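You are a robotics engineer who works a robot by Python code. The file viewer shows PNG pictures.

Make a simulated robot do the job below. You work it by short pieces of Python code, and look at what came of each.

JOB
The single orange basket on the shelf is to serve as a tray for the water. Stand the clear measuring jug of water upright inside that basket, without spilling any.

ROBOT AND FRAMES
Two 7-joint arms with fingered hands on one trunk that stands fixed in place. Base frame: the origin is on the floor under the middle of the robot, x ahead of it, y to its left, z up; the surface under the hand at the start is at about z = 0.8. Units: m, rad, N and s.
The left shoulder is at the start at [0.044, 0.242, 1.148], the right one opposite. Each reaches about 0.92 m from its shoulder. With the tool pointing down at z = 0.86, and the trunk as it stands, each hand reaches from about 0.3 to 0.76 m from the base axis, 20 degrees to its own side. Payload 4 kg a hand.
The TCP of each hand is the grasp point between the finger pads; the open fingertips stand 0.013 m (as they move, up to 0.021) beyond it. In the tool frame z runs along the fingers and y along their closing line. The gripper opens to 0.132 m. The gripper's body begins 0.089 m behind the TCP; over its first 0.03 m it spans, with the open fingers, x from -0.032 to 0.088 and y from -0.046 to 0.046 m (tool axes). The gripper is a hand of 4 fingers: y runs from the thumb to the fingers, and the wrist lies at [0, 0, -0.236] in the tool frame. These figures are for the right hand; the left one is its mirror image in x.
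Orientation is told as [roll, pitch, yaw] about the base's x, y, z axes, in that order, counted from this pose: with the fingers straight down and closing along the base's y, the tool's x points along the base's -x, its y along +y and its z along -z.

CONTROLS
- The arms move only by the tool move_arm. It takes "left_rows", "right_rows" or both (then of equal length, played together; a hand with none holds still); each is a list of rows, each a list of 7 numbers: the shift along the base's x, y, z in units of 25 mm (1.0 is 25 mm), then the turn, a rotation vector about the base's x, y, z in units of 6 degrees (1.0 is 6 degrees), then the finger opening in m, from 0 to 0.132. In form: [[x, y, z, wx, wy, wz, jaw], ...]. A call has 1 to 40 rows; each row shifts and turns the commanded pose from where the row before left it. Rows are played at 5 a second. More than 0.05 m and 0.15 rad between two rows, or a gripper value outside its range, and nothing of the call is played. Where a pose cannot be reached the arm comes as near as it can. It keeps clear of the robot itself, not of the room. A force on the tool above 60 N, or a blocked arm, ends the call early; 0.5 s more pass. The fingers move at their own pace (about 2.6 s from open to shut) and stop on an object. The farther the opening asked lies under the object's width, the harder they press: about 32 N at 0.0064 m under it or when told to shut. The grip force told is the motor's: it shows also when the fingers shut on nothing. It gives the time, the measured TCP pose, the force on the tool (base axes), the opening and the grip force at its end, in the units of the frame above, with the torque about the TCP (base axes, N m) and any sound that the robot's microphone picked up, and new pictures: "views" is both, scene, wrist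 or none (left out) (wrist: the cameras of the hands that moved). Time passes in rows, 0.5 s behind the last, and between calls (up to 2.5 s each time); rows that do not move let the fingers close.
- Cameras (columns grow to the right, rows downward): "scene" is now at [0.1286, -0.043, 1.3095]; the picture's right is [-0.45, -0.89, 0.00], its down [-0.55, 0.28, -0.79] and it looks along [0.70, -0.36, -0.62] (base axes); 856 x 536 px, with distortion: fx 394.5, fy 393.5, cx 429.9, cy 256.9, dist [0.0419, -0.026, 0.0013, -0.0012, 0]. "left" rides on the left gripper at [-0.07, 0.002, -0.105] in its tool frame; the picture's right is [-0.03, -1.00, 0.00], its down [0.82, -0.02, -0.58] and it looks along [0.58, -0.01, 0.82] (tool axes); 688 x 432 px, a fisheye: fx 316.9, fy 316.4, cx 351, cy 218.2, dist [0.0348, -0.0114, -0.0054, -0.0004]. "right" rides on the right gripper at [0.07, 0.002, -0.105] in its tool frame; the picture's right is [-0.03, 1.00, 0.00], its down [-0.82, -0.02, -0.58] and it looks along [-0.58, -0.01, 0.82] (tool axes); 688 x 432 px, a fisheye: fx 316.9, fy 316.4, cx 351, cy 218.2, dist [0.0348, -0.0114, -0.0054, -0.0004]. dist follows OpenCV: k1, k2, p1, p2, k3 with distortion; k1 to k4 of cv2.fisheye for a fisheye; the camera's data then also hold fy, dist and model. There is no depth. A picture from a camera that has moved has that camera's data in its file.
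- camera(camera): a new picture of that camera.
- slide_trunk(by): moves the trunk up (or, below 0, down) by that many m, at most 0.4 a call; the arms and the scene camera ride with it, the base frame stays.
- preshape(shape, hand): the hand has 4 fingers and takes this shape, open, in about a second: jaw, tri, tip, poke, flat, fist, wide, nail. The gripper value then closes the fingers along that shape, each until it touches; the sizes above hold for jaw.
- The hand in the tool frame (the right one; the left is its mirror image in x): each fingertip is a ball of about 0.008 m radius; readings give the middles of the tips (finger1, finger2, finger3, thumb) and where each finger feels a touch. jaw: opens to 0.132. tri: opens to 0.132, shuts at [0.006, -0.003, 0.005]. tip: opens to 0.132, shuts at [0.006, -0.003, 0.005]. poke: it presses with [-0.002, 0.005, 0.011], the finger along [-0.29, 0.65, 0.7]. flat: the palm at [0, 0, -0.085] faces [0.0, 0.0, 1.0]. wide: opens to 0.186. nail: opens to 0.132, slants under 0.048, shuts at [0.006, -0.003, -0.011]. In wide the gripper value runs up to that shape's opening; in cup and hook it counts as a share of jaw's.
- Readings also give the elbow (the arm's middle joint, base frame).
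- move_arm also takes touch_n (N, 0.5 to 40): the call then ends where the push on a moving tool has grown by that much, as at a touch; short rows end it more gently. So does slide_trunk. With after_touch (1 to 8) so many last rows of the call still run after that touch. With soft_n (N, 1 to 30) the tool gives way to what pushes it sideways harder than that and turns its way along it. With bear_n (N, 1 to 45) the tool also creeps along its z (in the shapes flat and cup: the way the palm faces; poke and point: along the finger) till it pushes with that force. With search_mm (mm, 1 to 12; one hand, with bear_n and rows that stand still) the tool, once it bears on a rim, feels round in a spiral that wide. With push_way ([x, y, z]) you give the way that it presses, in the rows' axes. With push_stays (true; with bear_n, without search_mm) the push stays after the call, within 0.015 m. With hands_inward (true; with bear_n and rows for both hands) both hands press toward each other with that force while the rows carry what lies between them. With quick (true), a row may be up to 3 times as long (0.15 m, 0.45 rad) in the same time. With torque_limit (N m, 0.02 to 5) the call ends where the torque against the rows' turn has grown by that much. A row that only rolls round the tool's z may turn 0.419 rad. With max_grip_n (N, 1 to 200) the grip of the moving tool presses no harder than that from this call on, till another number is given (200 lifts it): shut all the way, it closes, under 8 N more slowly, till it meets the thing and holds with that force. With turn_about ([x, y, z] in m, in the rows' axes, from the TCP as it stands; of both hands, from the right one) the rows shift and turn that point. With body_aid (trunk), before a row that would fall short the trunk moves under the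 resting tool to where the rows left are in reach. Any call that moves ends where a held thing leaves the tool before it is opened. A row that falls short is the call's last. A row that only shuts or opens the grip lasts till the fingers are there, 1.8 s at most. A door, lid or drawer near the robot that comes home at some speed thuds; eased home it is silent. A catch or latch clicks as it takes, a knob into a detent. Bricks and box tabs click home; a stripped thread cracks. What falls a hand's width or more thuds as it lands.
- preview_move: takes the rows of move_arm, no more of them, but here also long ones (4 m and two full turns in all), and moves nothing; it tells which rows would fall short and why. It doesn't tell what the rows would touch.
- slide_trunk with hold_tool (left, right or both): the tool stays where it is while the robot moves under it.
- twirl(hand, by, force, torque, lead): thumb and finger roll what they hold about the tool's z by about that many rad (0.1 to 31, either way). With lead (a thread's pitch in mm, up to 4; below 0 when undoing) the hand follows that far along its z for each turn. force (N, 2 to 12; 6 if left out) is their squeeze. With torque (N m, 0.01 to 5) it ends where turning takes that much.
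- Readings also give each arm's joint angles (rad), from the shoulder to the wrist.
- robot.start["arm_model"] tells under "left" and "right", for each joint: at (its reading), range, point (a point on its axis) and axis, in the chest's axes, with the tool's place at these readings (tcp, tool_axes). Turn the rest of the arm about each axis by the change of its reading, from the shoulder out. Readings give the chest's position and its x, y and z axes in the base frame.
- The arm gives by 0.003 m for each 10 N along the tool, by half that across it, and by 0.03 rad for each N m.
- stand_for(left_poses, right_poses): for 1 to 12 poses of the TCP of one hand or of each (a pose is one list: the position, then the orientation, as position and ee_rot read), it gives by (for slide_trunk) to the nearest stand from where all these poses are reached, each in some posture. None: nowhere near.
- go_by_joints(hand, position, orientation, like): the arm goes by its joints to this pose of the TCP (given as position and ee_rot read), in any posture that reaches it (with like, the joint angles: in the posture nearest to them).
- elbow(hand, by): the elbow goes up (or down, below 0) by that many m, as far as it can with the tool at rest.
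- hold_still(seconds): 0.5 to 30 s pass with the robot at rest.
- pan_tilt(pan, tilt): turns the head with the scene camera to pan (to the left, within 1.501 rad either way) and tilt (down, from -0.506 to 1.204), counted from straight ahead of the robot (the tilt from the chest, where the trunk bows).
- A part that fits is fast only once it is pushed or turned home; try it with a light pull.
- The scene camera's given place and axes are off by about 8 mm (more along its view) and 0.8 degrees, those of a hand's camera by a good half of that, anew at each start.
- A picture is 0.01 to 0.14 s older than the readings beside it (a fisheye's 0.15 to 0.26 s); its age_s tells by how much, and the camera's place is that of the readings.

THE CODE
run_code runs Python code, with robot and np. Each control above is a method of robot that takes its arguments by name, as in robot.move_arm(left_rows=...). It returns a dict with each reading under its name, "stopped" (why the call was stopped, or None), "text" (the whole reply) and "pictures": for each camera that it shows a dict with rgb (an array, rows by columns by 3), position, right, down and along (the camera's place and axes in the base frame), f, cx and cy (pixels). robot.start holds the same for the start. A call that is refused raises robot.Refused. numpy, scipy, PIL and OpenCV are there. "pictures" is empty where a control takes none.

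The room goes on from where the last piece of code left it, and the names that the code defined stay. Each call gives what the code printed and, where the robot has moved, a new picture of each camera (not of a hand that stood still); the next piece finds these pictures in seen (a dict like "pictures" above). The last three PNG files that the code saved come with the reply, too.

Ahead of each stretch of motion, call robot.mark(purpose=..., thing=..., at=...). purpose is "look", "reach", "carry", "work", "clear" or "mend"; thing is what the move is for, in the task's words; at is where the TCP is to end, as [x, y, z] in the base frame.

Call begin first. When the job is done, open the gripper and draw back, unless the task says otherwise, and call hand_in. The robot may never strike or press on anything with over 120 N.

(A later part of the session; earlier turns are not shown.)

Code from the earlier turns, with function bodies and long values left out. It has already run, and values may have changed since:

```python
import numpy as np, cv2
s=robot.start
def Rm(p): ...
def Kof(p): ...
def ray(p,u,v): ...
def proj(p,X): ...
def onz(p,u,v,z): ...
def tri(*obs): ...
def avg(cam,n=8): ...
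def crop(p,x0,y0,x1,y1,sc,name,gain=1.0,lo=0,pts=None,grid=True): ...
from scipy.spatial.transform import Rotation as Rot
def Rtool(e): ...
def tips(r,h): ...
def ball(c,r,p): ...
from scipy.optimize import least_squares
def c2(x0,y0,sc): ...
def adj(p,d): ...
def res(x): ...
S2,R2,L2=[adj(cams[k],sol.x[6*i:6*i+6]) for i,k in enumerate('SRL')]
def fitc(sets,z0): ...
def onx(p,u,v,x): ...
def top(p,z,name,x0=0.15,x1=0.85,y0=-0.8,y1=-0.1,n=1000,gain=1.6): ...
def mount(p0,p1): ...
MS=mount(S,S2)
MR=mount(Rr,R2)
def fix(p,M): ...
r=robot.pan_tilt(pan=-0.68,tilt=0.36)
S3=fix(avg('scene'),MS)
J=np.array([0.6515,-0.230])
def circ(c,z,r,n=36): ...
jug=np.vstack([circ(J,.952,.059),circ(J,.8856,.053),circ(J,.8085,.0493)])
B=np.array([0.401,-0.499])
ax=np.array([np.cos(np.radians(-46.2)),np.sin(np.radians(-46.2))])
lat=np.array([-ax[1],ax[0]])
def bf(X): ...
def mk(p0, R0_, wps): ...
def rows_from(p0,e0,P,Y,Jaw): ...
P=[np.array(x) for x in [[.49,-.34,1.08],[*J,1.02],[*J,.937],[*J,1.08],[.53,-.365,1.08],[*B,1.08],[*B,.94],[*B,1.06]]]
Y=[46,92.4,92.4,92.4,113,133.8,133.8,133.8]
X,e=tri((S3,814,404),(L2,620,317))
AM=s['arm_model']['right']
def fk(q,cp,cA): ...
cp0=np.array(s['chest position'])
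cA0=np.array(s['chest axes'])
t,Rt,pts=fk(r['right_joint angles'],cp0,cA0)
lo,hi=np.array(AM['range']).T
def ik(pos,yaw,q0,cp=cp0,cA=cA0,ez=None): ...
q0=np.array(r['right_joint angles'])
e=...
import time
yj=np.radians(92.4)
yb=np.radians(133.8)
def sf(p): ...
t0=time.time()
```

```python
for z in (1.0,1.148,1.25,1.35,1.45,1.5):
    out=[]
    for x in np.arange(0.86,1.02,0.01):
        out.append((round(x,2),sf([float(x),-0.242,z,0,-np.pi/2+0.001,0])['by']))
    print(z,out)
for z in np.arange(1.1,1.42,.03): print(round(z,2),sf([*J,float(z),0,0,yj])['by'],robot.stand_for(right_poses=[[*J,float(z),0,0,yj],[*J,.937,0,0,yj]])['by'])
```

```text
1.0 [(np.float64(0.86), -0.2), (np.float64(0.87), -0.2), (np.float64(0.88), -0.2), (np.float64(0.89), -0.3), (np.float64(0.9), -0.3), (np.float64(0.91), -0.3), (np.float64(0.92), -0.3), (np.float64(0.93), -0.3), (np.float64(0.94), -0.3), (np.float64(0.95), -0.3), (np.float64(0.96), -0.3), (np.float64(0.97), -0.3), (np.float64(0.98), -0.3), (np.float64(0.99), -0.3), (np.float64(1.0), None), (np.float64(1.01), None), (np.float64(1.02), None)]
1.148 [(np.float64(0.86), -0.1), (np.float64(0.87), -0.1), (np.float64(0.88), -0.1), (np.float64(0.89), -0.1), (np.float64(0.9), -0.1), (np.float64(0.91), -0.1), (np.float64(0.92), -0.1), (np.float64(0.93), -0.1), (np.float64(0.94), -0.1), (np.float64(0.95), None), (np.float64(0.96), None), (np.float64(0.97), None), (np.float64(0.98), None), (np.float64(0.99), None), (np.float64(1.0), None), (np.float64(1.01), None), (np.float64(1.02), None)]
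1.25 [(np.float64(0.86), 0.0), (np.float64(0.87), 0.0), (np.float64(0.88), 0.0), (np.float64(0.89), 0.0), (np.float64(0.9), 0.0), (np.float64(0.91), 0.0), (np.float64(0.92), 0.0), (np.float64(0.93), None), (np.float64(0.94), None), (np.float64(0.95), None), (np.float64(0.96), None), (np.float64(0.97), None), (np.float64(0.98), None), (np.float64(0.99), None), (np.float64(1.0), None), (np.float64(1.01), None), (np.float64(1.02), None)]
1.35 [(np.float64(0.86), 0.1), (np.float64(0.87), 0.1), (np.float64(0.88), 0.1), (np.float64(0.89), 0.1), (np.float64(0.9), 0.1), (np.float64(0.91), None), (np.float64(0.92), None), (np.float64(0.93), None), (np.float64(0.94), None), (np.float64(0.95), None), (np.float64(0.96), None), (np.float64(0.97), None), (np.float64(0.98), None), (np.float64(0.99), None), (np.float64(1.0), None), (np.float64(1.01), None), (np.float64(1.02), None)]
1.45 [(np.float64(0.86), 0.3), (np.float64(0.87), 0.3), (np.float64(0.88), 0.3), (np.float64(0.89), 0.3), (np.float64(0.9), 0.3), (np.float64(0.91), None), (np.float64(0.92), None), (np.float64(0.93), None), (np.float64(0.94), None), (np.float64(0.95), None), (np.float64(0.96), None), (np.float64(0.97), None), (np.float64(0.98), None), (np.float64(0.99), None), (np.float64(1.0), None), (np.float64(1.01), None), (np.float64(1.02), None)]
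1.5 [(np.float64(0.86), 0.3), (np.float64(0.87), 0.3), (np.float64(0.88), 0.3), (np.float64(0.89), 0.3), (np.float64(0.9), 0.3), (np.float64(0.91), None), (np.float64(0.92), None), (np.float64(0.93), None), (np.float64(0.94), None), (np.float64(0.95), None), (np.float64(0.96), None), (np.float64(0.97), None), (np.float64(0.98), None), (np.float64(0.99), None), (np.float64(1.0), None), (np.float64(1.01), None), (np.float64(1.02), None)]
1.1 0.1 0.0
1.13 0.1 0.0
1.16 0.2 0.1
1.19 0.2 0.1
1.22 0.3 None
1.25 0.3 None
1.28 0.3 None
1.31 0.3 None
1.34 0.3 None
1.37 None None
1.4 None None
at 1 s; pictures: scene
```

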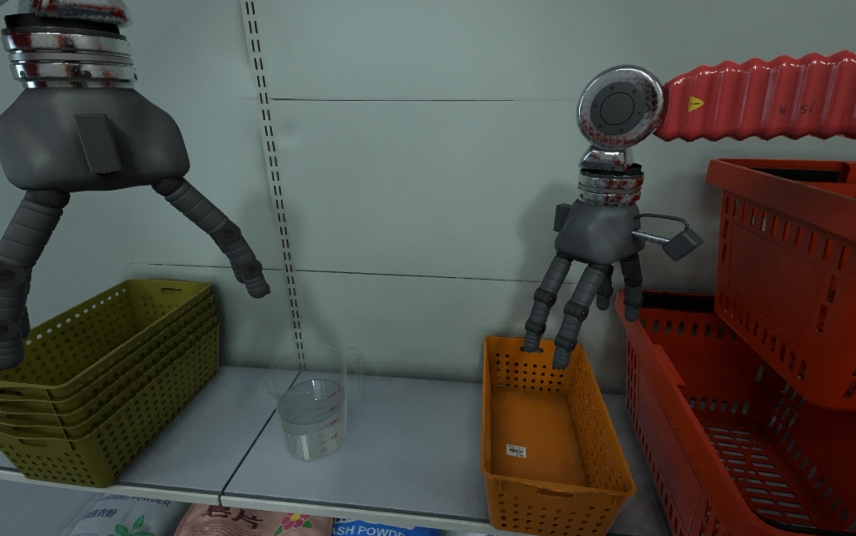

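```python
def dbox(p,b):
    c=bf(p);return np.linalg.norm(np.maximum(0,np.maximum(np.array(b[0])-c,c-np.array(b[1]))))
UP=([-.17,-.68,1.03],[.13,-.22,1.265]);LOW=([-.27,-.45,.8],[.2,-.135,1.04])
def clear(q,cp,cA):
    t,Rt,p=fk(q,cp,cA);ch=[p[1],p[3],p[4],p[5]]
    return min(min(dbox(a+(b-a)*u,UP),dbox(a+(b-a)*u,LOW)) for a,b in zip(ch[:-1],ch[1:]) for u in np.linspace(0,1,12))
I3=np.eye(3)
for d in (.2,.25,.3,.35):
    cp=np.array([0,0,1.147+d]);print('=== d',d)
    qs,e,el=ik(np.array([.325,-.445,1.0965+d]),0,q0,cp,I3)
    for zt in (0.937+0.08,1.1,1.2):
      for ez in (0,.06):
        qg,e,el=ik(np.array([*J,zt]),92.4,np.array([1.5,.4,-1.5,.8,-1.4,1.5,.5]),cp,I3,ez=(cp[2]+zt+.236)/2+ez)
        cs=[clear(qs+(qg-qs)*u,cp,I3) for u in np.linspace(0,1,21)]
        tp=np.array([fk(qs+(qg-qs)*u,cp,I3)[0] for u in np.linspace(0,1,21)])
        print(' to',round(zt,3),qg.round(2),'err',round(e,3),'clear',round(min(cs),3),'minz',tp[:,2].min().round(3),'wall',max(bf(x)[0] for x in tp).round(3))
    for zt in (1.08,.94):
        for ez in np.arange(1.15,1.56,.08):
            q,e,el=ik(np.array([*B,zt]),133.8,np.array([1.,1.1,-1.3,1.6,-1.4,1.5,-.3]),cp,I3,ez=ez)
            print('   B',zt,q.round(2),round(e,3),bf(el).round(3),round(clear(q,cp,I3),3))
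```

```text
=== d 0.2
 to 1.017 [ 1.43  0.41 -1.59  0.9  -1.63  1.43  0.45] err 0.0 clear 0.001 minz 0.987 wall 0.022
 to 1.017 [ 1.65  0.34 -2.16  0.9  -1.14  1.2   0.4 ] err 0.0 clear 0.007 minz 0.964 wall -0.021
 to 1.1 [ 1.55  0.44 -1.57  0.95 -1.58  1.56  0.47] err 0.0 clear 0.014 minz 1.052 wall 0.016
 to 1.1 [ 1.77  0.38 -2.09  0.95 -1.15  1.33  0.43] err 0.0 clear 0.018 minz 1.032 wall -0.021
 to 1.2 [ 1.7   0.41 -1.54  0.9  -1.53  1.7   0.45] err 0.0 clear 0.023 minz 1.114 wall 0.018
 to 1.2 [ 1.92  0.36 -2.1   0.9  -1.06  1.48  0.39] err 0.0 clear 0.03 minz 1.091 wall -0.021
   B 1.08 [ 0.29  1.03  0.02  1.85 -2.02  2.01 -0.52] 0.003 [-0.174 -0.249  1.185] 0.0
   B 1.08 [ 0.33  1.19 -0.14  1.84 -1.87  1.87 -0.45] 0.0 [-0.163 -0.271  1.23 ] 0.0
   B 1.08 [ 0.75  1.42 -0.76  1.84 -1.68  1.6  -0.39] 0.0 [-0.153 -0.29   1.31 ] 0.045
   B 1.08 [ 2.37  1.39 -2.57  1.84 -1.5   1.34 -0.39] 0.0 [-0.149 -0.283  1.388] 0.104
   B 1.08 [ 2.35  1.35 -2.57  1.82 -1.47  1.33 -0.39] 0.006 [-0.145 -0.273  1.396] 0.112
   B 1.08 [ 2.34  1.32 -2.57  1.8  -1.45  1.33 -0.39] 0.011 [-0.141 -0.265  1.403] 0.119
   B 0.94 [ 0.13  0.96 -0.1   1.72 -2.16  1.7  -0.59] 0.0 [-0.202 -0.257  1.15 ] 0.0
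   B 0.94 [ 0.31  1.23 -0.52  1.72 -1.92  1.44 -0.45] 0.0 [-0.167 -0.277  1.23 ] 0.0
   B 0.94 [ 1.2   1.37 -1.64  1.72 -1.72  1.16 -0.38] 0.0 [-0.139 -0.265  1.31 ] 0.016
   B 0.94 [ 1.95  1.24 -2.57  1.72 -1.53  0.93 -0.37] 0.001 [-0.122 -0.232  1.372] 0.071
   B 0.94 [ 1.95  1.24 -2.57  1.71 -1.52  0.93 -0.37] 0.003 [-0.121 -0.229  1.373] 0.074
   B 0.94 [ 1.95  1.23 -2.57  1.71 -1.52  0.94 -0.36] 0.006 [-0.12  -0.227  1.375] 0.077
=== d 0.25
 to 1.017 [ 1.36  0.37 -1.6   0.81 -1.65  1.36  0.41] err 0.0 clear 0.04 minz 0.992 wall 0.028
 to 1.017 [ 1.59  0.29 -2.26  0.81 -1.05  1.11  0.35] err 0.0 clear 0.041 minz 0.963 wall -0.021
 to 1.1 [ 1.47  0.43 -1.58  0.93 -1.61  1.48  0.46] err 0.0 clear 0.052 minz 1.064 wall 0.019
 to 1.1 [ 1.7   0.37 -2.12  0.93 -1.15  1.25  0.42] err 0.0 clear 0.059 minz 1.043 wall -0.021
 to 1.2 [ 1.62  0.43 -1.55  0.94 -1.56  1.63  0.47] err 0.0 clear 0.067 minz 1.136 wall 0.015
 to 1.2 [ 1.85  0.38 -2.09  0.94 -1.12  1.41  0.42] err 0.0 clear 0.074 minz 1.115 wall -0.021
   B 1.08 [ 0.21  0.88  0.1   1.82 -2.2   2.01 -0.62] 0.003 [-0.198 -0.233  1.188] 0.008
   B 1.08 [ 0.22  1.04 -0.03  1.82 -2.04  1.88 -0.53] 0.0 [-0.182 -0.259  1.23 ] 0.0
   B 1.08 [ 0.37  1.3  -0.4   1.82 -1.82  1.61 -0.42] 0.0 [-0.161 -0.285  1.31 ] 0.043
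   B 1.08 [ 1.54  1.44 -1.77  1.82 -1.63  1.35 -0.38] 0.0 [-0.147 -0.284  1.39 ] 0.102
   B 1.08 [ 2.22  1.34 -2.57  1.81 -1.52  1.2  -0.38] 0.002 [-0.14  -0.268  1.436] 0.135
   B 1.08 [ 2.21  1.32 -2.57  1.79 -1.5   1.19 -0.38] 0.007 [-0.137 -0.26   1.441] 0.142
   B 0.94 [ 0.1   0.77  0.01  1.63 -2.36  1.72 -0.73] 0.0 [-0.233 -0.229  1.15 ] 0.031
   B 0.94 [ 0.19  1.08 -0.39  1.63 -2.07  1.45 -0.53] 0.0 [-0.186 -0.265  1.23 ] 0.0
   B 0.94 [ 0.71  1.28 -1.15  1.63 -1.83  1.17 -0.41] 0.0 [-0.147 -0.261  1.31 ] 0.016
   B 0.94 [ 1.67  1.22 -2.37  1.63 -1.58  0.86 -0.36] 0.0 [-0.116 -0.22   1.39 ] 0.085
   B 0.94 [ 1.8   1.16 -2.57  1.64 -1.51  0.78 -0.36] 0.002 [-0.111 -0.204  1.408] 0.103
   B 0.94 [ 1.8   1.16 -2.57  1.64 -1.51  0.79 -0.36] 0.005 [-0.111 -0.204  1.409] 0.105
=== d 0.3
 to 1.017 [ 1.29  0.31 -1.62  0.68 -1.64  1.28  0.35] err 0.0 clear 0.074 minz 0.992 wall 0.037
 to 1.017 [ 1.53  0.18 -2.51  0.68 -0.77  1.    0.23] err 0.0 clear 0.066 minz 0.947 wall -0.021
 to 1.1 [ 1.4   0.4  -1.59  0.87 -1.64  1.41  0.44] err 0.0 clear 0.091 minz 1.072 wall 0.024
 to 1.1 [ 1.63  0.33 -2.18  0.87 -1.12  1.17  0.39] err 0.0 clear 0.096 minz 1.047 wall -0.021
 to 1.2 [ 1.55  0.44 -1.57  0.95 -1.58  1.56  0.47] err 0.0 clear 0.108 minz 1.152 wall 0.016
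 to 1.2 [ 1.77  0.38 -2.09  0.95 -1.15  1.33  0.43] err 0.0 clear 0.116 minz 1.132 wall -0.021
   B 1.08 [ 0.17  0.71  0.19  1.78 -2.42  2.01 -0.77] 0.003 [-0.229 -0.206  1.192] 0.045
   B 1.08 [ 0.16  0.87  0.05  1.77 -2.23  1.9  -0.64] 0.0 [-0.208 -0.238  1.23 ] 0.01
   B 1.08 [ 0.21  1.16 -0.26  1.77 -1.97  1.63 -0.48] 0.0 [-0.176 -0.277  1.31 ] 0.041
   B 1.08 [ 0.72  1.38 -0.97  1.77 -1.77  1.36 -0.4 ] 0.0 [-0.151 -0.281  1.39 ] 0.1
   B 1.08 [ 2.    1.33 -2.47  1.77 -1.56  1.08 -0.37] 0.0 [-0.133 -0.257  1.47 ] 0.154
   B 1.08 [ 2.07  1.29 -2.57  1.76 -1.53  1.05 -0.37] 0.003 [-0.129 -0.248  1.481] 0.164
   B 0.94 [ 0.11  0.52  0.19  1.52 -2.65  1.73 -0.95] 0.0 [-0.275 -0.177  1.15 ] 0.087
   B 0.94 [ 0.13  0.91 -0.27  1.52 -2.23  1.46 -0.64] 0.0 [-0.211 -0.245  1.23 ] 0.008
   B 0.94 [ 0.45  1.16 -0.88  1.52 -1.95  1.18 -0.47] 0.0 [-0.161 -0.252  1.31 ] 0.018
   B 0.94 [ 1.26  1.21 -1.98  1.52 -1.68  0.87 -0.38] 0.0 [-0.121 -0.217  1.39 ] 0.084
   B 0.94 [ 1.64  1.07 -2.57  1.53 -1.46  0.65 -0.38] 0.002 [-0.103 -0.173  1.436] 0.13
   B 0.94 [ 1.66  1.08 -2.57  1.54 -1.47  0.65 -0.37] 0.005 [-0.103 -0.176  1.438] 0.131
=== d 0.35
 to 1.017 [ 1.22  0.18 -1.69  0.41 -1.54  1.19  0.2 ] err 0.0 clear 0.1 minz 0.981 wall 0.047
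 to 1.017 [ 1.41  0.12 -2.57  0.53 -0.68  0.97  0.16] err 0.004 clear 0.085 minz 0.943 wall -0.023
 to 1.1 [ 1.33  0.35 -1.6   0.77 -1.65  1.33  0.39] err 0.0 clear 0.128 minz 1.076 wall 0.031
 to 1.1 [ 1.57  0.26 -2.31  0.77 -0.99  1.08  0.32] err 0.0 clear 0.124 minz 1.044 wall -0.021
 to 1.2 [ 1.47  0.43 -1.58  0.93 -1.61  1.48  0.46] err 0.0 clear 0.149 minz 1.164 wall 0.019
 to 1.2 [ 1.7   0.37 -2.12  0.93 -1.15  1.25  0.42] err 0.0 clear 0.155 minz 1.143 wall -0.021
   B 1.08 [ 0.18  0.46  0.34  1.71 -2.74  2.01 -1.03] 0.004 [-0.271 -0.15   1.196] 0.106
   B 1.08 [ 0.14  0.66  0.16  1.7  -2.48  1.91 -0.81] 0.0 [-0.243 -0.203  1.23 ] 0.054
   B 1.08 [ 0.14  1.   -0.16  1.7  -2.13  1.64 -0.57] 0.0 [-0.197 -0.262  1.31 ] 0.04
   B 1.08 [ 0.39  1.26 -0.66  1.7  -1.9   1.37 -0.44] 0.0 [-0.162 -0.275  1.39 ] 0.098
   B 1.08 [ 1.39  1.35 -1.89  1.7  -1.68  1.09 -0.37] 0.0 [-0.134 -0.257  1.47 ] 0.152
   B 1.08 [ 1.92  1.23 -2.57  1.7  -1.53  0.9  -0.36] 0.001 [-0.12  -0.227  1.52 ] 0.183
   B 0.94 [ 0.15  0.35  0.33  1.4  -2.86  1.65 -1.13] 0.001 [-0.301 -0.132  1.178] 0.124
   B 0.94 [ 0.11  0.7  -0.1   1.39 -2.44  1.48 -0.8 ] 0.0 [-0.246 -0.21   1.23 ] 0.05
   B 0.94 [ 0.3   1.01 -0.69  1.39 -2.08  1.2  -0.57] 0.0 [-0.183 -0.237  1.31 ] 0.024
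   B 0.94 [ 0.92  1.14 -1.64  1.39 -1.76  0.87 -0.43] 0.0 [-0.131 -0.211  1.39 ] 0.085
   B 0.94 [ 1.49  0.97 -2.57  1.4  -1.35  0.53 -0.44] 0.001 [-0.1   -0.141  1.456] 0.154
   B 0.94 [ 1.51  0.98 -2.57  1.42 -1.38  0.53 -0.42] 0.006 [-0.1   -0.145  1.46 ] 0.153
at 1 s; pictures: none, as the robot has not moved
```

```python
robot.mark(purpose='look',thing='room above the shelf, before the trunk rises',at=list(r['right_position']))
r=robot.pan_tilt(pan=-0.85,tilt=-0.05)
S4=fix(r['pictures']['scene'],MS)
for q in [(428,0),(200,0),(650,0)]:
    d=ray(S4,*q)
    print([bf(S4['position']+d*(a-(S4['position'][:2]-B)@ax)/(d[:2]@ax)).round(2) for a in (.16,-.134)])
```

```text
[array([0.16, 0.07, 1.85]), array([-0.13,  0.08,  1.65])]
[array([0.16, 0.45, 1.84]), array([-0.13,  0.3 ,  1.64])]
[array([ 0.16, -0.33,  1.86]), array([-0.13, -0.14,  1.65])]
at 2 s; pictures: scene
```

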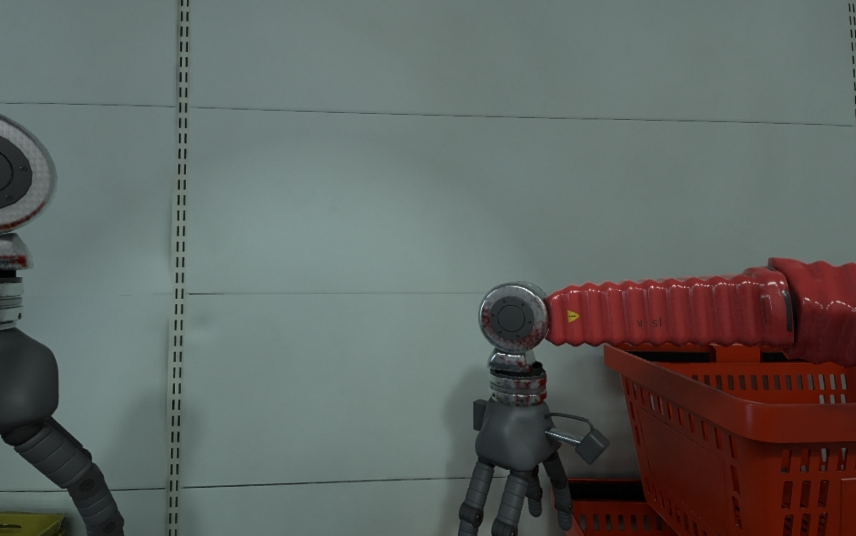

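```python
print(tri((S3,712,160),(S4,607,346)))
print([bf(onz(S4,*q,1.26)).round(3) for q in [(607,346),(755,403),(856,406)]])
robot.mark(purpose='reach',thing='clear measuring jug of water',at=[0.325,-0.445,1.417])
r=robot.slide_trunk(by=0.32);print(r['text'])
r=robot.pan_tilt(pan=-0.68,tilt=0.85)
cp=np.array(r['chest position']);cA=np.array(r['chest axes']);qs=np.array(r['right_joint angles'])
for zt,de in [(1.14,.04),(1.14,.07)]:
    qg,e,el=ik(np.array([*J,zt]),92.4,np.array([1.5,.4,-1.5,.8,-1.4,1.5,.5]),cp,cA,ez=(cp[2]+zt+.236)/2+de);print(qg,e,el)
    for u in np.linspace(0,1,11):
        q=qs+(qg-qs)*u;t,Rt,p=fk(q,cp,cA);print(round(u,1),t.round(3),bf(t).round(2),Rt[:,2].round(2),p[3].round(2),round(clear(q,cp,cA),3))
```

```text
(array([ 0.3184, -0.7138,  1.2649]), [[1.0, 0.4], [-0.9, -0.3]])
[array([ 0.121, -0.221,  1.26 ]), array([-0.154, -0.223,  1.26 ]), array([-0.167, -0.308,  1.26 ])]
t: 6.9
left_position: [0.4693, -0.0574, 1.5163]
left_ee_rot: [0.001, 0.001, -0.001]
left_contact_force: [-0.3, 0.6, -0.3]
left_wrist_torque: [0.01, 0.01, 0.01]
left_opening: 0.1318
left_grip_force: 0.0
left_shape: jaw
left_fingertips: [[-0.0177, 0.074, 0.0051], [0.0182, 0.0731, 0.0046], [0.0184, -0.0739, 0.0055], [-0.018, -0.0742, 0.0055]]
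left_joint angles: [1.976, -0.002, -1.281, 1.115, -1.307, 1.991, -0.337]
left_elbow: [0.3442, 0.2129, 1.6166]
right_position: [0.3256, -0.4466, 1.4155]
right_ee_rot: [0.0, 0.001, 0.003]
right_contact_force: [0.6, 0.2, -0.4]
right_wrist_torque: [0.04, -0.04, 0.0]
right_opening: 0.132
right_grip_force: 0.0
right_shape: jaw
right_fingertips: [[0.0184, 0.0736, 0.0054], [-0.0181, 0.0731, 0.0046], [-0.0184, -0.0737, 0.005], [0.0174, -0.0741, 0.0052]]
right_joint angles: [0.194, 2.295, -0.124, 2.037, -0.878, 1.367, 1.841]
right_elbow: [0.005, -0.5106, 1.7026]
trunk travel left (down, up): [-0.695, 0.06]
chest position: [0.0012, -0.0001, 1.4654]
chest axes: [[1.0, 0.0001, -0.0019], [-0.0001, 1.0, 0.0003], [0.0019, -0.0003, 1.0]]
head pan, tilt: [-0.85, -0.049]
[ 1.5875  0.3903 -1.9518  0.9115 -1.3226  1.2863  0.441 ] 4.001815030014262e-08 [ 0.3583 -0.35    1.4607]
0.0 [ 0.324 -0.445  1.417] [-0.09 -0.02  1.42] [ 0.  0. -1.] [ 0.01 -0.51  1.7 ] 0.357
0.1 [ 0.338 -0.489  1.388] [-0.05 -0.04  1.39] [ 0.08  0.16 -0.98] [-0.01 -0.55  1.64] 0.337
0.2 [ 0.357 -0.514  1.339] [-0.02 -0.04  1.34] [ 0.14  0.31 -0.94] [-0.   -0.58  1.57] 0.301
0.3 [ 0.382 -0.515  1.279] [-0.   -0.02  1.28] [ 0.15  0.42 -0.89] [ 0.02 -0.59  1.51] 0.234
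0.4 [ 0.415 -0.491  1.218] [0.   0.02 1.22] [ 0.12  0.51 -0.85] [ 0.06 -0.59  1.45] 0.171
0.5 [ 0.452 -0.446  1.165] [-0.    0.07  1.17] [ 0.07  0.56 -0.83] [ 0.11 -0.58  1.41] 0.129
0.6 [ 0.489 -0.391  1.125] [-0.02  0.14  1.13] [-0.01  0.56 -0.83] [ 0.17 -0.55  1.39] 0.122
0.7 [ 0.525 -0.336  1.1  ] [-0.03  0.2   1.1 ] [-0.08  0.5  -0.86] [ 0.23 -0.51  1.38] 0.146
0.8 [ 0.562 -0.288  1.092] [-0.04  0.26  1.09] [-0.12  0.38 -0.92] [ 0.29 -0.47  1.39] 0.206
0.9 [ 0.603 -0.253  1.103] [-0.04  0.32  1.1 ] [-0.1   0.21 -0.97] [ 0.33 -0.41  1.42] 0.265
1.0 [ 0.651 -0.23   1.14 ] [-0.02  0.37  1.14] [-0. -0. -1.] [ 0.36 -0.35  1.46] 0.312
[ 1.6977  0.3299 -2.2475  0.9115 -1.0531  1.1666  0.3898] 1.24109128180957e-07 [ 0.3623 -0.3338  1.4907]
0.0 [ 0.324 -0.445  1.417] [-0.09 -0.02  1.42] [ 0.  0. -1.] [ 0.01 -0.51  1.7 ] 0.357
0.1 [ 0.336 -0.486  1.382] [-0.05 -0.04  1.38] [ 0.08  0.2  -0.98] [-0.01 -0.55  1.64] 0.336
0.2 [ 0.354 -0.504  1.327] [-0.03 -0.04  1.33] [ 0.13  0.37 -0.92] [-0.   -0.58  1.57] 0.29
0.3 [ 0.38  -0.495  1.263] [-0.02 -0.01  1.26] [ 0.14  0.51 -0.85] [ 0.02 -0.6   1.5 ] 0.213
0.4 [ 0.413 -0.46   1.201] [-0.02  0.04  1.2 ] [ 0.1   0.61 -0.79] [ 0.07 -0.59  1.45] 0.151
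0.5 [ 0.448 -0.406  1.148] [-0.03  0.1   1.15] [ 0.03  0.65 -0.76] [ 0.12 -0.58  1.41] 0.118
0.6 [ 0.481 -0.347  1.109] [-0.05  0.16  1.11] [-0.06  0.64 -0.76] [ 0.19 -0.55  1.39] 0.124
0.7 [ 0.512 -0.293  1.085] [-0.07  0.22  1.09] [-0.14  0.57 -0.81] [ 0.25 -0.5   1.39] 0.162
0.8 [ 0.548 -0.255  1.078] [-0.07  0.27  1.08] [-0.17  0.43 -0.89] [ 0.3  -0.45  1.41] 0.229
0.9 [ 0.593 -0.236  1.093] [-0.06  0.32  1.09] [-0.13  0.23 -0.96] [ 0.34 -0.4   1.45] 0.284
1.0 [ 0.651 -0.23   1.14 ] [-0.02  0.37  1.14] [-0. -0. -1.] [ 0.36 -0.33  1.49] 0.328
at 9 s; pictures: scene, right, left
```

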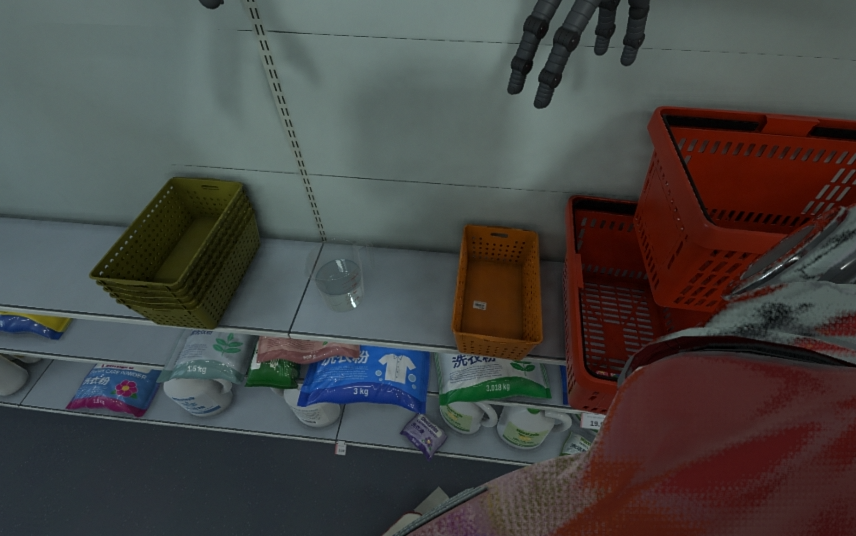

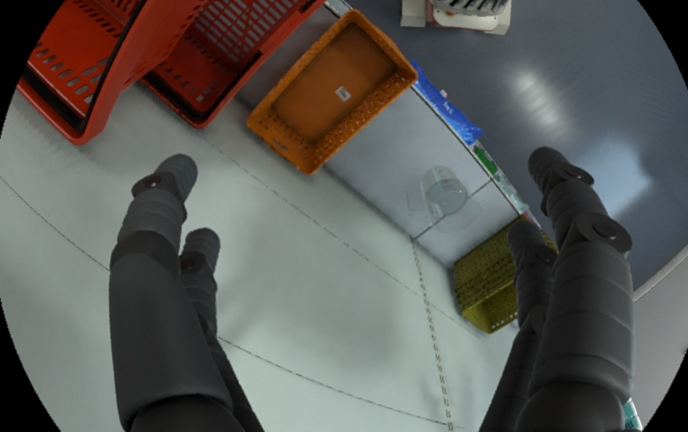

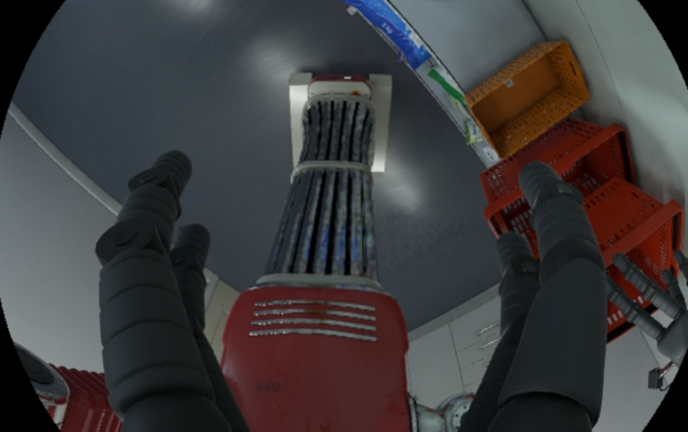

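```python
S5=fix(avg('scene',4),MS);R5=fix(avg('right',4),MR)
crop(S5,150,120,620,330,2,'a.png',2.0,pts=np.vstack([jug,[[*(B+a*ax+l*lat),z] for a in(-.151,.151) for l in np.linspace(-.087,.087,8) for z in (.921,)]]))
def wallpt(p,u,v,a):
    d=ray(p,u,v);return bf(p['position']+d*(a-(p['position'][:2]-B)@ax)/(d[:2]@ax))
for a in (.14,.16,.18,.2):
    print(a,wallpt(S3,480,279,a),wallpt(S5,470,188,a),wallpt(S2,560,146,a), '|',wallpt(S3,400,100,a),wallpt(S5,430,39,a))
print([bf(onz(S2,*q,.805)).round(3) for q in [(330,214),(460,239),(540,254),(700,285)]])
def ext(q):
    t,Rt,p=fk(q,cp,cA)
    pts=[(p[5],.05),(t+Rt@[.075,0,-.105],.03),(t+Rt@[0,0,-.12],.055)]+[(t+Rt@[x,y,0],.012) for x in(-.018,.018) for y in(-.074,.074)]
    return max(bf(c)[0]+r_ for c,r_ in pts)
for tgt in ([*J,1.14],[*J,1.2],[.62,-.21,1.16]):
  for de in (-.03,0,.04):
    qg,e,el=ik(np.array(tgt),92.4,np.array([1.5,.4,-1.5,.8,-1.4,1.5,.5]),cp,cA,ez=(cp[2]+tgt[2]+.236)/2+de)
    U=np.linspace(0,1,21)
    print(tgt,de,qg.round(2),'wall',round(max(ext(qs+(qg-qs)*u) for u in U),3),'red',round(min(clear(qs+(qg-qs)*u,cp,cA) for u in U),3),'minz',round(min(fk(qs+(qg-qs)*u,cp,cA)[0][2] for u in U),3))
```

```text
0.14 [0.14   0.1022 1.0453] [0.14   0.0824 1.0505] [0.14   0.1303 1.0456] | [0.14   0.2401 1.3443] [0.14   0.1713 1.3537]
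0.16 [0.16   0.102  1.0362] [0.16   0.0824 1.0341] [0.16   0.1305 1.0375] | [0.16   0.2442 1.3444] [0.16   0.1739 1.3461]
0.18 [0.18   0.1019 1.0271] [0.18   0.0824 1.0177] [0.18   0.1307 1.0295] | [0.18   0.2482 1.3445] [0.18   0.1765 1.3384]
0.2 [0.2    0.1017 1.018 ] [0.2    0.0825 1.0013] [0.2    0.1309 1.0214] | [0.2    0.2523 1.3446] [0.2    0.1791 1.3308]
[array([0.148, 0.615, 0.805]), array([0.153, 0.295, 0.805]), array([0.157, 0.124, 0.805]), array([ 0.162, -0.169,  0.805])]
[np.float64(0.6515), np.float64(-0.23), 1.14] -0.03 [ 1.32  0.41 -1.31  0.91 -1.85  1.55  0.44] wall 0.149 red 0.108 minz 1.115
[np.float64(0.6515), np.float64(-0.23), 1.14] 0 [ 1.44  0.42 -1.58  0.91 -1.63  1.44  0.46] wall 0.143 red 0.117 minz 1.106
[np.float64(0.6515), np.float64(-0.23), 1.14] 0.04 [ 1.59  0.39 -1.95  0.91 -1.32  1.29  0.44] wall 0.133 red 0.121 minz 1.092
[np.float64(0.6515), np.float64(-0.23), 1.2] -0.03 [ 1.41  0.43 -1.31  0.96 -1.8   1.64  0.46] wall 0.147 red 0.119 minz 1.162
[np.float64(0.6515), np.float64(-0.23), 1.2] 0 [ 1.52  0.44 -1.57  0.96 -1.6   1.53  0.48] wall 0.142 red 0.128 minz 1.154
[np.float64(0.6515), np.float64(-0.23), 1.2] 0.04 [ 1.67  0.42 -1.92  0.96 -1.32  1.38  0.46] wall 0.134 red 0.134 minz 1.141
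[0.62, -0.21, 1.16] -0.03 [ 1.35  0.49 -1.37  1.15 -1.79  1.58  0.6 ] wall 0.12 red 0.115 minz 1.138
[0.62, -0.21, 1.16] 0 [ 1.46  0.5  -1.58  1.15 -1.63  1.47  0.61] wall 0.117 red 0.124 minz 1.135
[0.62, -0.21, 1.16] 0.04 [ 1.61  0.48 -1.87  1.15 -1.42  1.33  0.61] wall 0.111 red 0.132 minz 1.128
at 9 s; pictures: a.png
```

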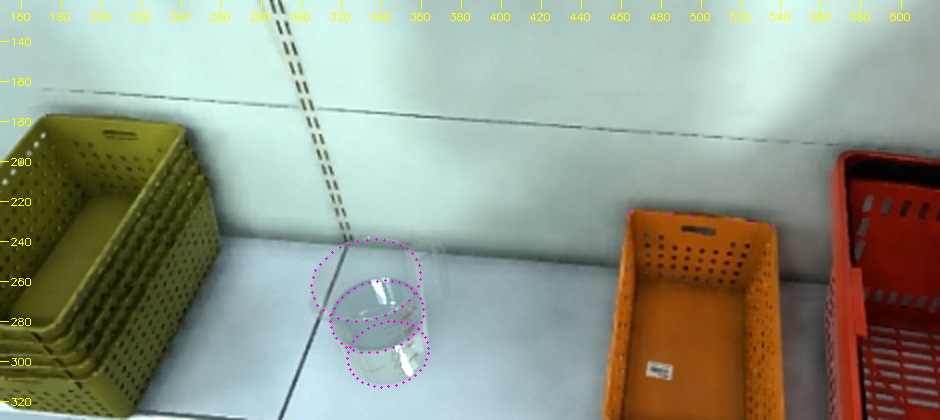

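```python
tgt=[.62,-.21,1.16]
qg,e,el=ik(np.array(tgt),92.4,np.array([1.5,.4,-1.5,.8,-1.4,1.5,.5]),cp,cA,ez=(cp[2]+tgt[2]+.236)/2+.04)
robot.mark(purpose='reach',thing='clear measuring jug of water',at=[float(J[0]),float(J[1]),0.937])
r=robot.go_by_joints(hand='right',position=tgt,orientation=[0,0,float(yj)],like=[float(v) for v in qg]);print(r['text'])
R6=fix(avg('right',6),MR)
u=proj(R6,[[*J,.9]])[0].astype(int);print(u)
crop(R6,max(u[0]-100,0),max(u[1]-90,0),u[0]+100,u[1]+110,5,'a.png',2.2,50,pts=jug)
```

```text
t: 14.4
left_position: [0.4677, -0.0568, 1.5197]
left_ee_rot: [0.001, 0.001, -0.001]
left_contact_force: [-0.4, 0.3, 0.6]
left_wrist_torque: [0.02, 0.02, 0.0]
left_opening: 0.1318
left_grip_force: 0.1
left_shape: jaw
left_fingertips: [[-0.0177, 0.074, 0.0051], [0.0182, 0.0731, 0.0046], [0.0184, -0.0739, 0.0055], [-0.018, -0.0742, 0.0055]]
left_joint angles: [1.97, 0.0, -1.281, 1.124, -1.307, 1.988, -0.332]
left_elbow: [0.3404, 0.2137, 1.6161]
right_position: [0.6185, -0.2101, 1.1595]
right_ee_rot: [0.001, 0.0, 1.617]
right_contact_force: [-0.4, -0.2, 0.2]
right_wrist_torque: [-0.02, 0.02, 0.03]
right_opening: 0.132
right_grip_force: 0.1
right_shape: jaw
right_fingertips: [[0.0184, 0.0736, 0.0054], [-0.0181, 0.0731, 0.0046], [-0.0184, -0.0737, 0.005], [0.0174, -0.0741, 0.0052]]
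right_joint angles: [1.585, 0.48, -1.831, 1.15, -1.454, 1.347, 0.609]
right_elbow: [0.3472, -0.3813, 1.4671]
trunk travel left (down, up): [-0.695, 0.06]
chest position: [0.0017, 0.0002, 1.4704]
chest axes: [[1.0, -0.0001, -0.0019], [0.0001, 1.0, 0.0], [0.0019, 0.0, 1.0]]
head pan, tilt: [-0.681, 0.85]
[326  63]
at 14 s; pictures: scene, right, a.png
```

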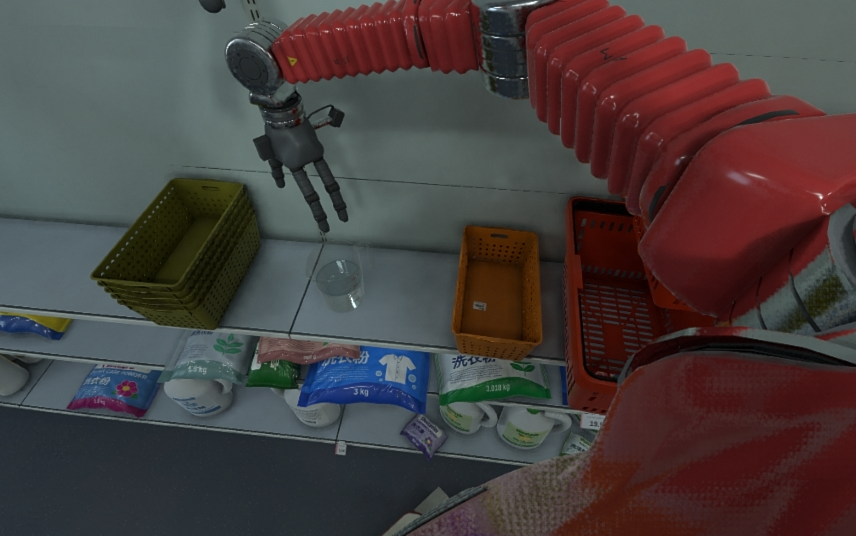

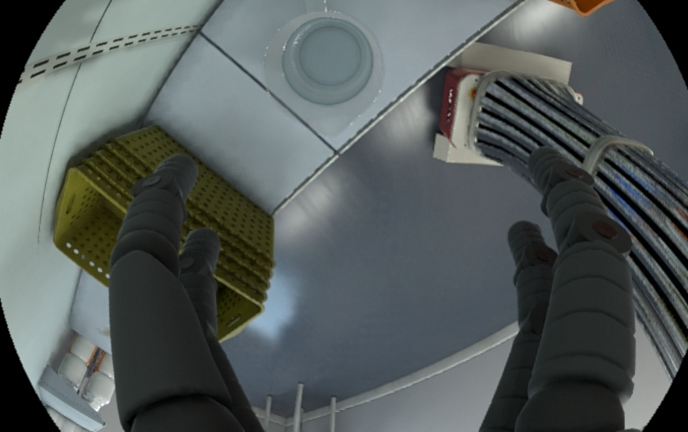

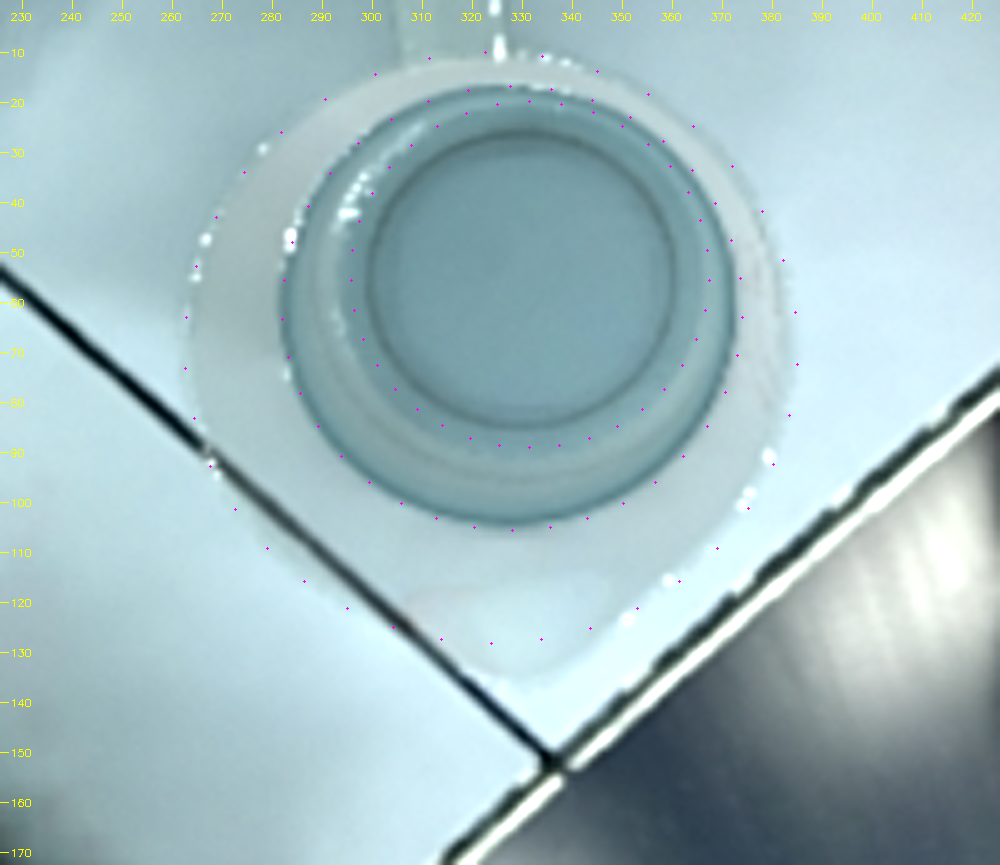

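```python
def path(r,wps,yaws,n,jaw,ease=True):
    # smooth path through waypoints, eased in time
    from scipy.interpolate import PchipInterpolator
    p0=np.array(r['right_position']);W=np.vstack([p0]+[np.array(w,float) for w in wps])
    Yw=np.r_[np.degrees(r['right_ee_rot'][2]),yaws]
    d=np.r_[0,np.cumsum(np.linalg.norm(np.diff(W,axis=0),axis=1)+1e-6)];d/=d[-1]
    u=np.arange(1,n+1)/n
    if ease:u=(1-np.cos(np.pi*u))/2
    P=PchipInterpolator(d,W)(u);Y=PchipInterpolator(d,Yw)(u)
    return rows_from(p0,r['right_ee_rot'],P,[float(y) for y in Y],[jaw]*n)
def show(r):
    print({k:r[k] for k in r if k.startswith('right_') or k in('stopped','t','chest position')})
    ex=[l for l in r['text'].split('\n') if not l.startswith(('left_','right_','t:','trunk','chest','head'))];print(ex)
J=np.array([0.652,-0.2303])
r=robot.slide_trunk(by=-0.11);show(r)
rows=path(r,[[J[0]-.006,J[1]+.004,1.01],[*J,.98]],[92.4,92.4],7,.132)
pv=robot.preview_move(right_rows=rows+[[0,0,-1.8,0,0,0,.132]]);print(pv['text'])
if 'short' not in pv['text'] or 'no row' in pv['text']:
    r=robot.move_arm(right_rows=rows);show(r)
    R7=fix(avg('right',6),MR);S7=fix(avg('scene',6),MS)
    jug=np.vstack([circ(J,.951,.059),circ(J,.8856,.053),circ(J,.8085,.0493)])
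    crop(R7,140,0,580,320,2,'a.png',1.8,30,pts=jug)
    u=proj(S7,[[*J,.92]])[0].astype(int)
    crop(S7,u[0]-65,u[1]-65,u[0]+65,u[1]+65,7,'b.png',2.5,30,pts=jug)
```

```text
{'stopped': None, 't': 16.3, 'right_position': [0.6195, -0.2098, 1.0506], 'right_ee_rot': [0.001, 0.002, 1.615], 'right_contact_force': [0.2, -0.1, 0.2], 'right_wrist_torque': [0.01, 0.01, 0.01], 'right_opening': 0.132, 'right_grip_force': 0.1, 'right_shape': 'jaw', 'right_fingertips': [[0.0184, 0.0736, 0.0054], [-0.0181, 0.0731, 0.0046], [-0.0184, -0.0737, 0.005], [0.0174, -0.0741, 0.0052]], 'right_joint angles': [1.494, 0.499, -1.632, 1.161, -1.599, 1.45, 0.62], 'right_elbow': [0.3464, -0.3856, 1.331], 'chest position': [0.0034, 0.0008, 1.3592]}
[]
every row is in reach
right fingertips at the last pose, as now bent (base frame): [[0.579, -0.252, 0.929], [0.578, -0.216, 0.929], [0.726, -0.21, 0.93], [0.727, -0.246, 0.929]]
{'stopped': None, 't': 18.2, 'right_position': [0.6515, -0.2309, 0.9795], 'right_ee_rot': [-0.004, -0.002, 1.608], 'right_contact_force': [0.2, 1.4, -0.7], 'right_wrist_torque': [-0.01, 0.01, 0.02], 'right_opening': 0.132, 'right_grip_force': 0.2, 'right_shape': 'jaw', 'right_fingertips': [[0.0184, 0.0736, 0.0054], [-0.0181, 0.0731, 0.0046], [-0.0184, -0.0737, 0.005], [0.0174, -0.0741, 0.0052]], 'right_joint angles': [1.384, 0.394, -1.639, 0.86, -1.616, 1.34, 0.442], 'right_elbow': [0.3555, -0.3478, 1.2921], 'chest position': [0.0037, 0.0003, 1.3591]}
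["right joints allow a turn about the tool's z of: [2.443, -3.316]"]
at 18 s; pictures: scene, right, left, a.png, b.png
```

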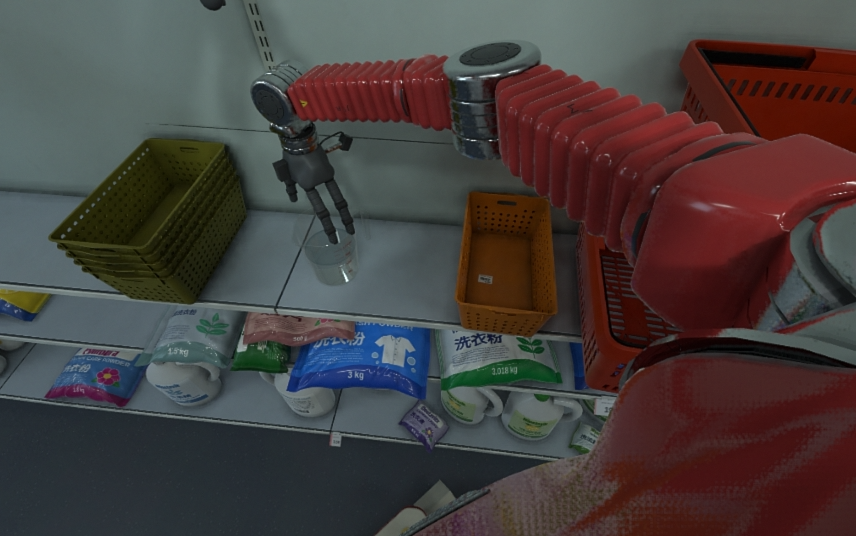

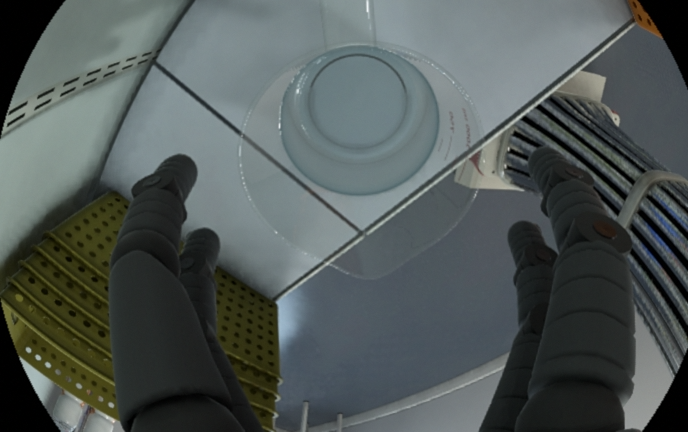

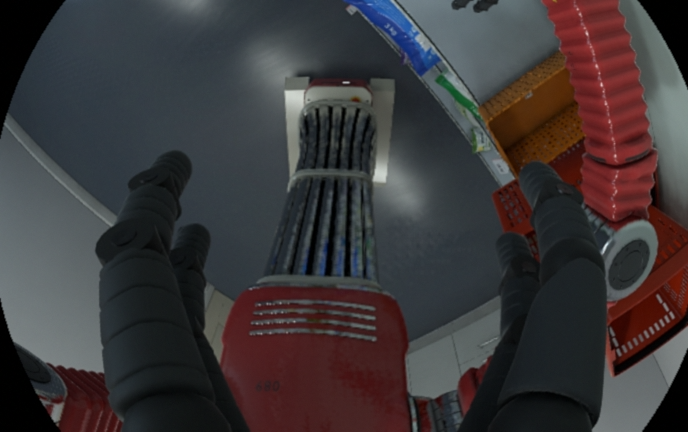

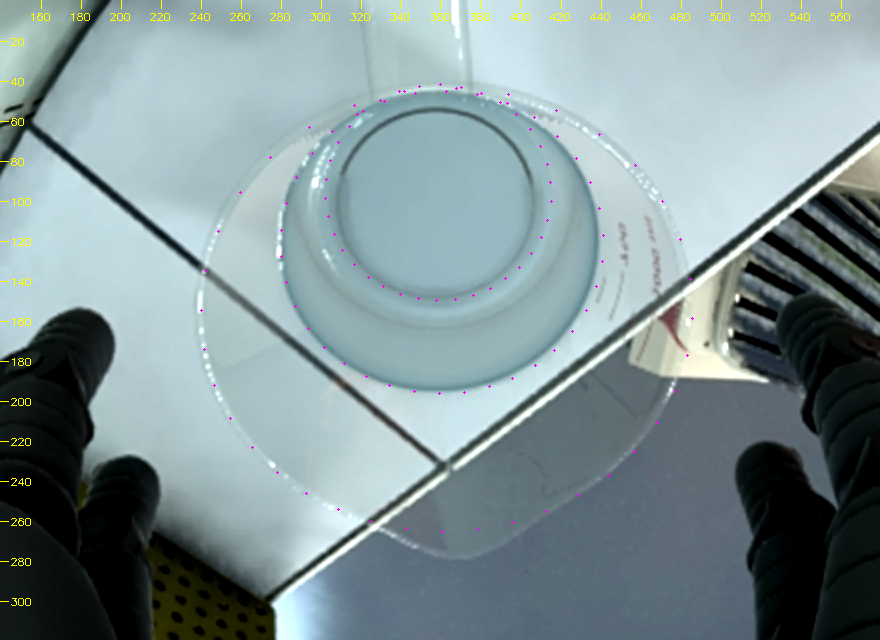

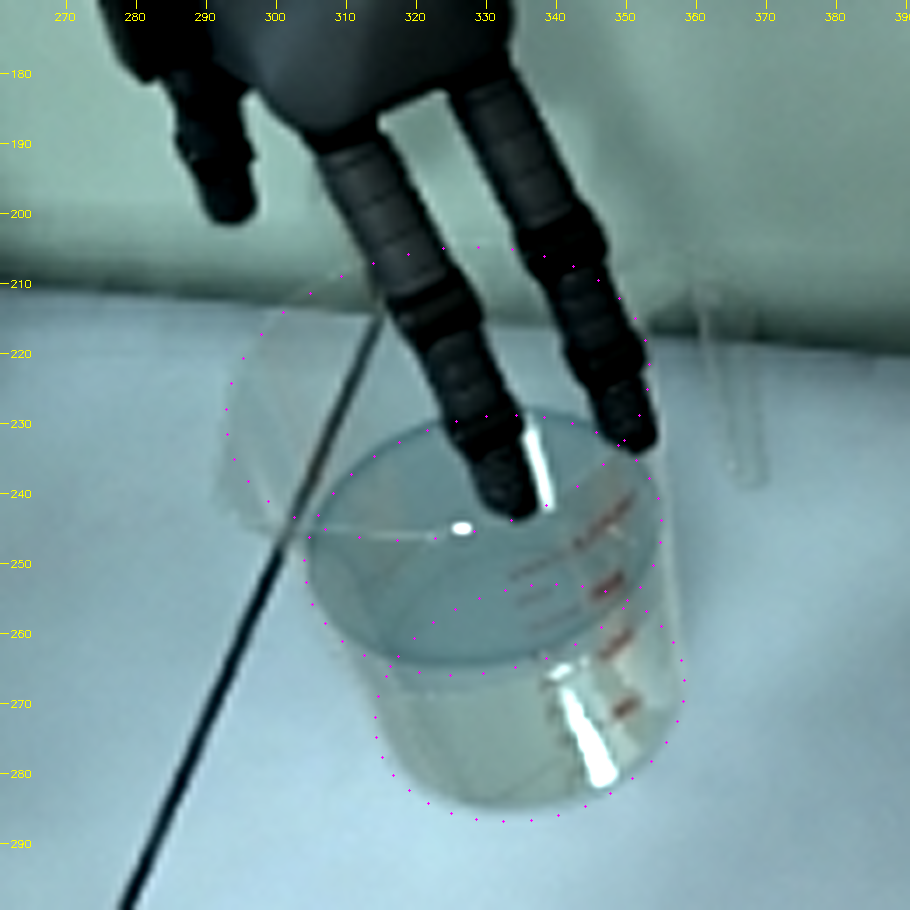

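```python
J=np.array([0.6524,-0.2308])
rows=path(r,[[*J,.936]],[92.4],7,.132)
r=robot.move_arm(right_rows=rows,touch_n=6);show(r)
if r['stopped'] is None:
    r=robot.move_arm(right_rows=[[0,0,0,0,0,0,.12],[0,0,0,0,0,0,.09],[0,0,0,0,0,0,.09],[0,0,0,0,0,0,.09],[0,0,0,0,0,0,.09]]);show(r)
    R8=fix(avg('right',6),MR);S8=fix(avg('scene',6),MS)
    jug=np.vstack([circ(J,.951,.059),circ(J,.8856,.053),circ(J,.8085,.0493)])
    crop(R8,120,0,600,400,2,'a.png',1.8,10,pts=jug)
    u=proj(S8,[[*J,.92]])[0].astype(int)
    crop(S8,u[0]-65,u[1]-65,u[0]+65,u[1]+65,7,'b.png',2.5,10,pts=jug)
```

```text
{'stopped': None, 't': 20.6, 'right_position': [0.6541, -0.2309, 0.9357], 'right_ee_rot': [0.006, 0.003, 1.616], 'right_contact_force': [0.5, -0.5, -0.1], 'right_wrist_torque': [0.01, -0.05, 0.01], 'right_opening': 0.132, 'right_grip_force': 0.0, 'right_shape': 'jaw', 'right_fingertips': [[0.0184, 0.0736, 0.0054], [-0.0181, 0.0731, 0.0046], [-0.0184, -0.0737, 0.005], [0.0174, -0.0741, 0.0052]], 'right_joint angles': [1.319, 0.326, -1.644, 0.721, -1.621, 1.288, 0.367], 'right_elbow': [0.3557, -0.3269, 1.2689], 'chest position': [0.0039, 0.0005, 1.3591]}
["right joints allow a turn about the tool's z of: [2.618, -3.316]"]
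{'stopped': None, 't': 22.8, 'right_position': [0.654, -0.2312, 0.9352], 'right_ee_rot': [0.009, 0.003, 1.616], 'right_contact_force': [0.5, -0.7, -0.3], 'right_mean force': [0.35, -0.13, 0.05], 'right_wrist_torque': [0.04, 0.06, -0.02], 'right_opening': 0.1089, 'right_grip_force': 31.8, 'right_shape': 'jaw', 'right_fingertips': [[0.0177, 0.0596, 0.0076], [-0.0175, 0.0607, 0.0072], [-0.0173, -0.0587, 0.0063], [0.0193, -0.0601, 0.0061]], 'right_touch': [[0.0172, 0.0547, 0.0076], [-0.0182, 0.0572, 0.0073], [-0.0171, -0.0547, 0.0077], [0.0182, -0.0559, -0.004]], 'right_joint angles': [1.318, 0.325, -1.644, 0.716, -1.618, 1.29, 0.361], 'right_elbow': [0.3533, -0.3271, 1.2662], 'chest position': [0.0035, 0.0005, 1.3589]}
["right joints allow a turn about the tool's z of: [2.618, -3.316]"]
at 23 s; pictures: scene, right, a.png, b.png
```

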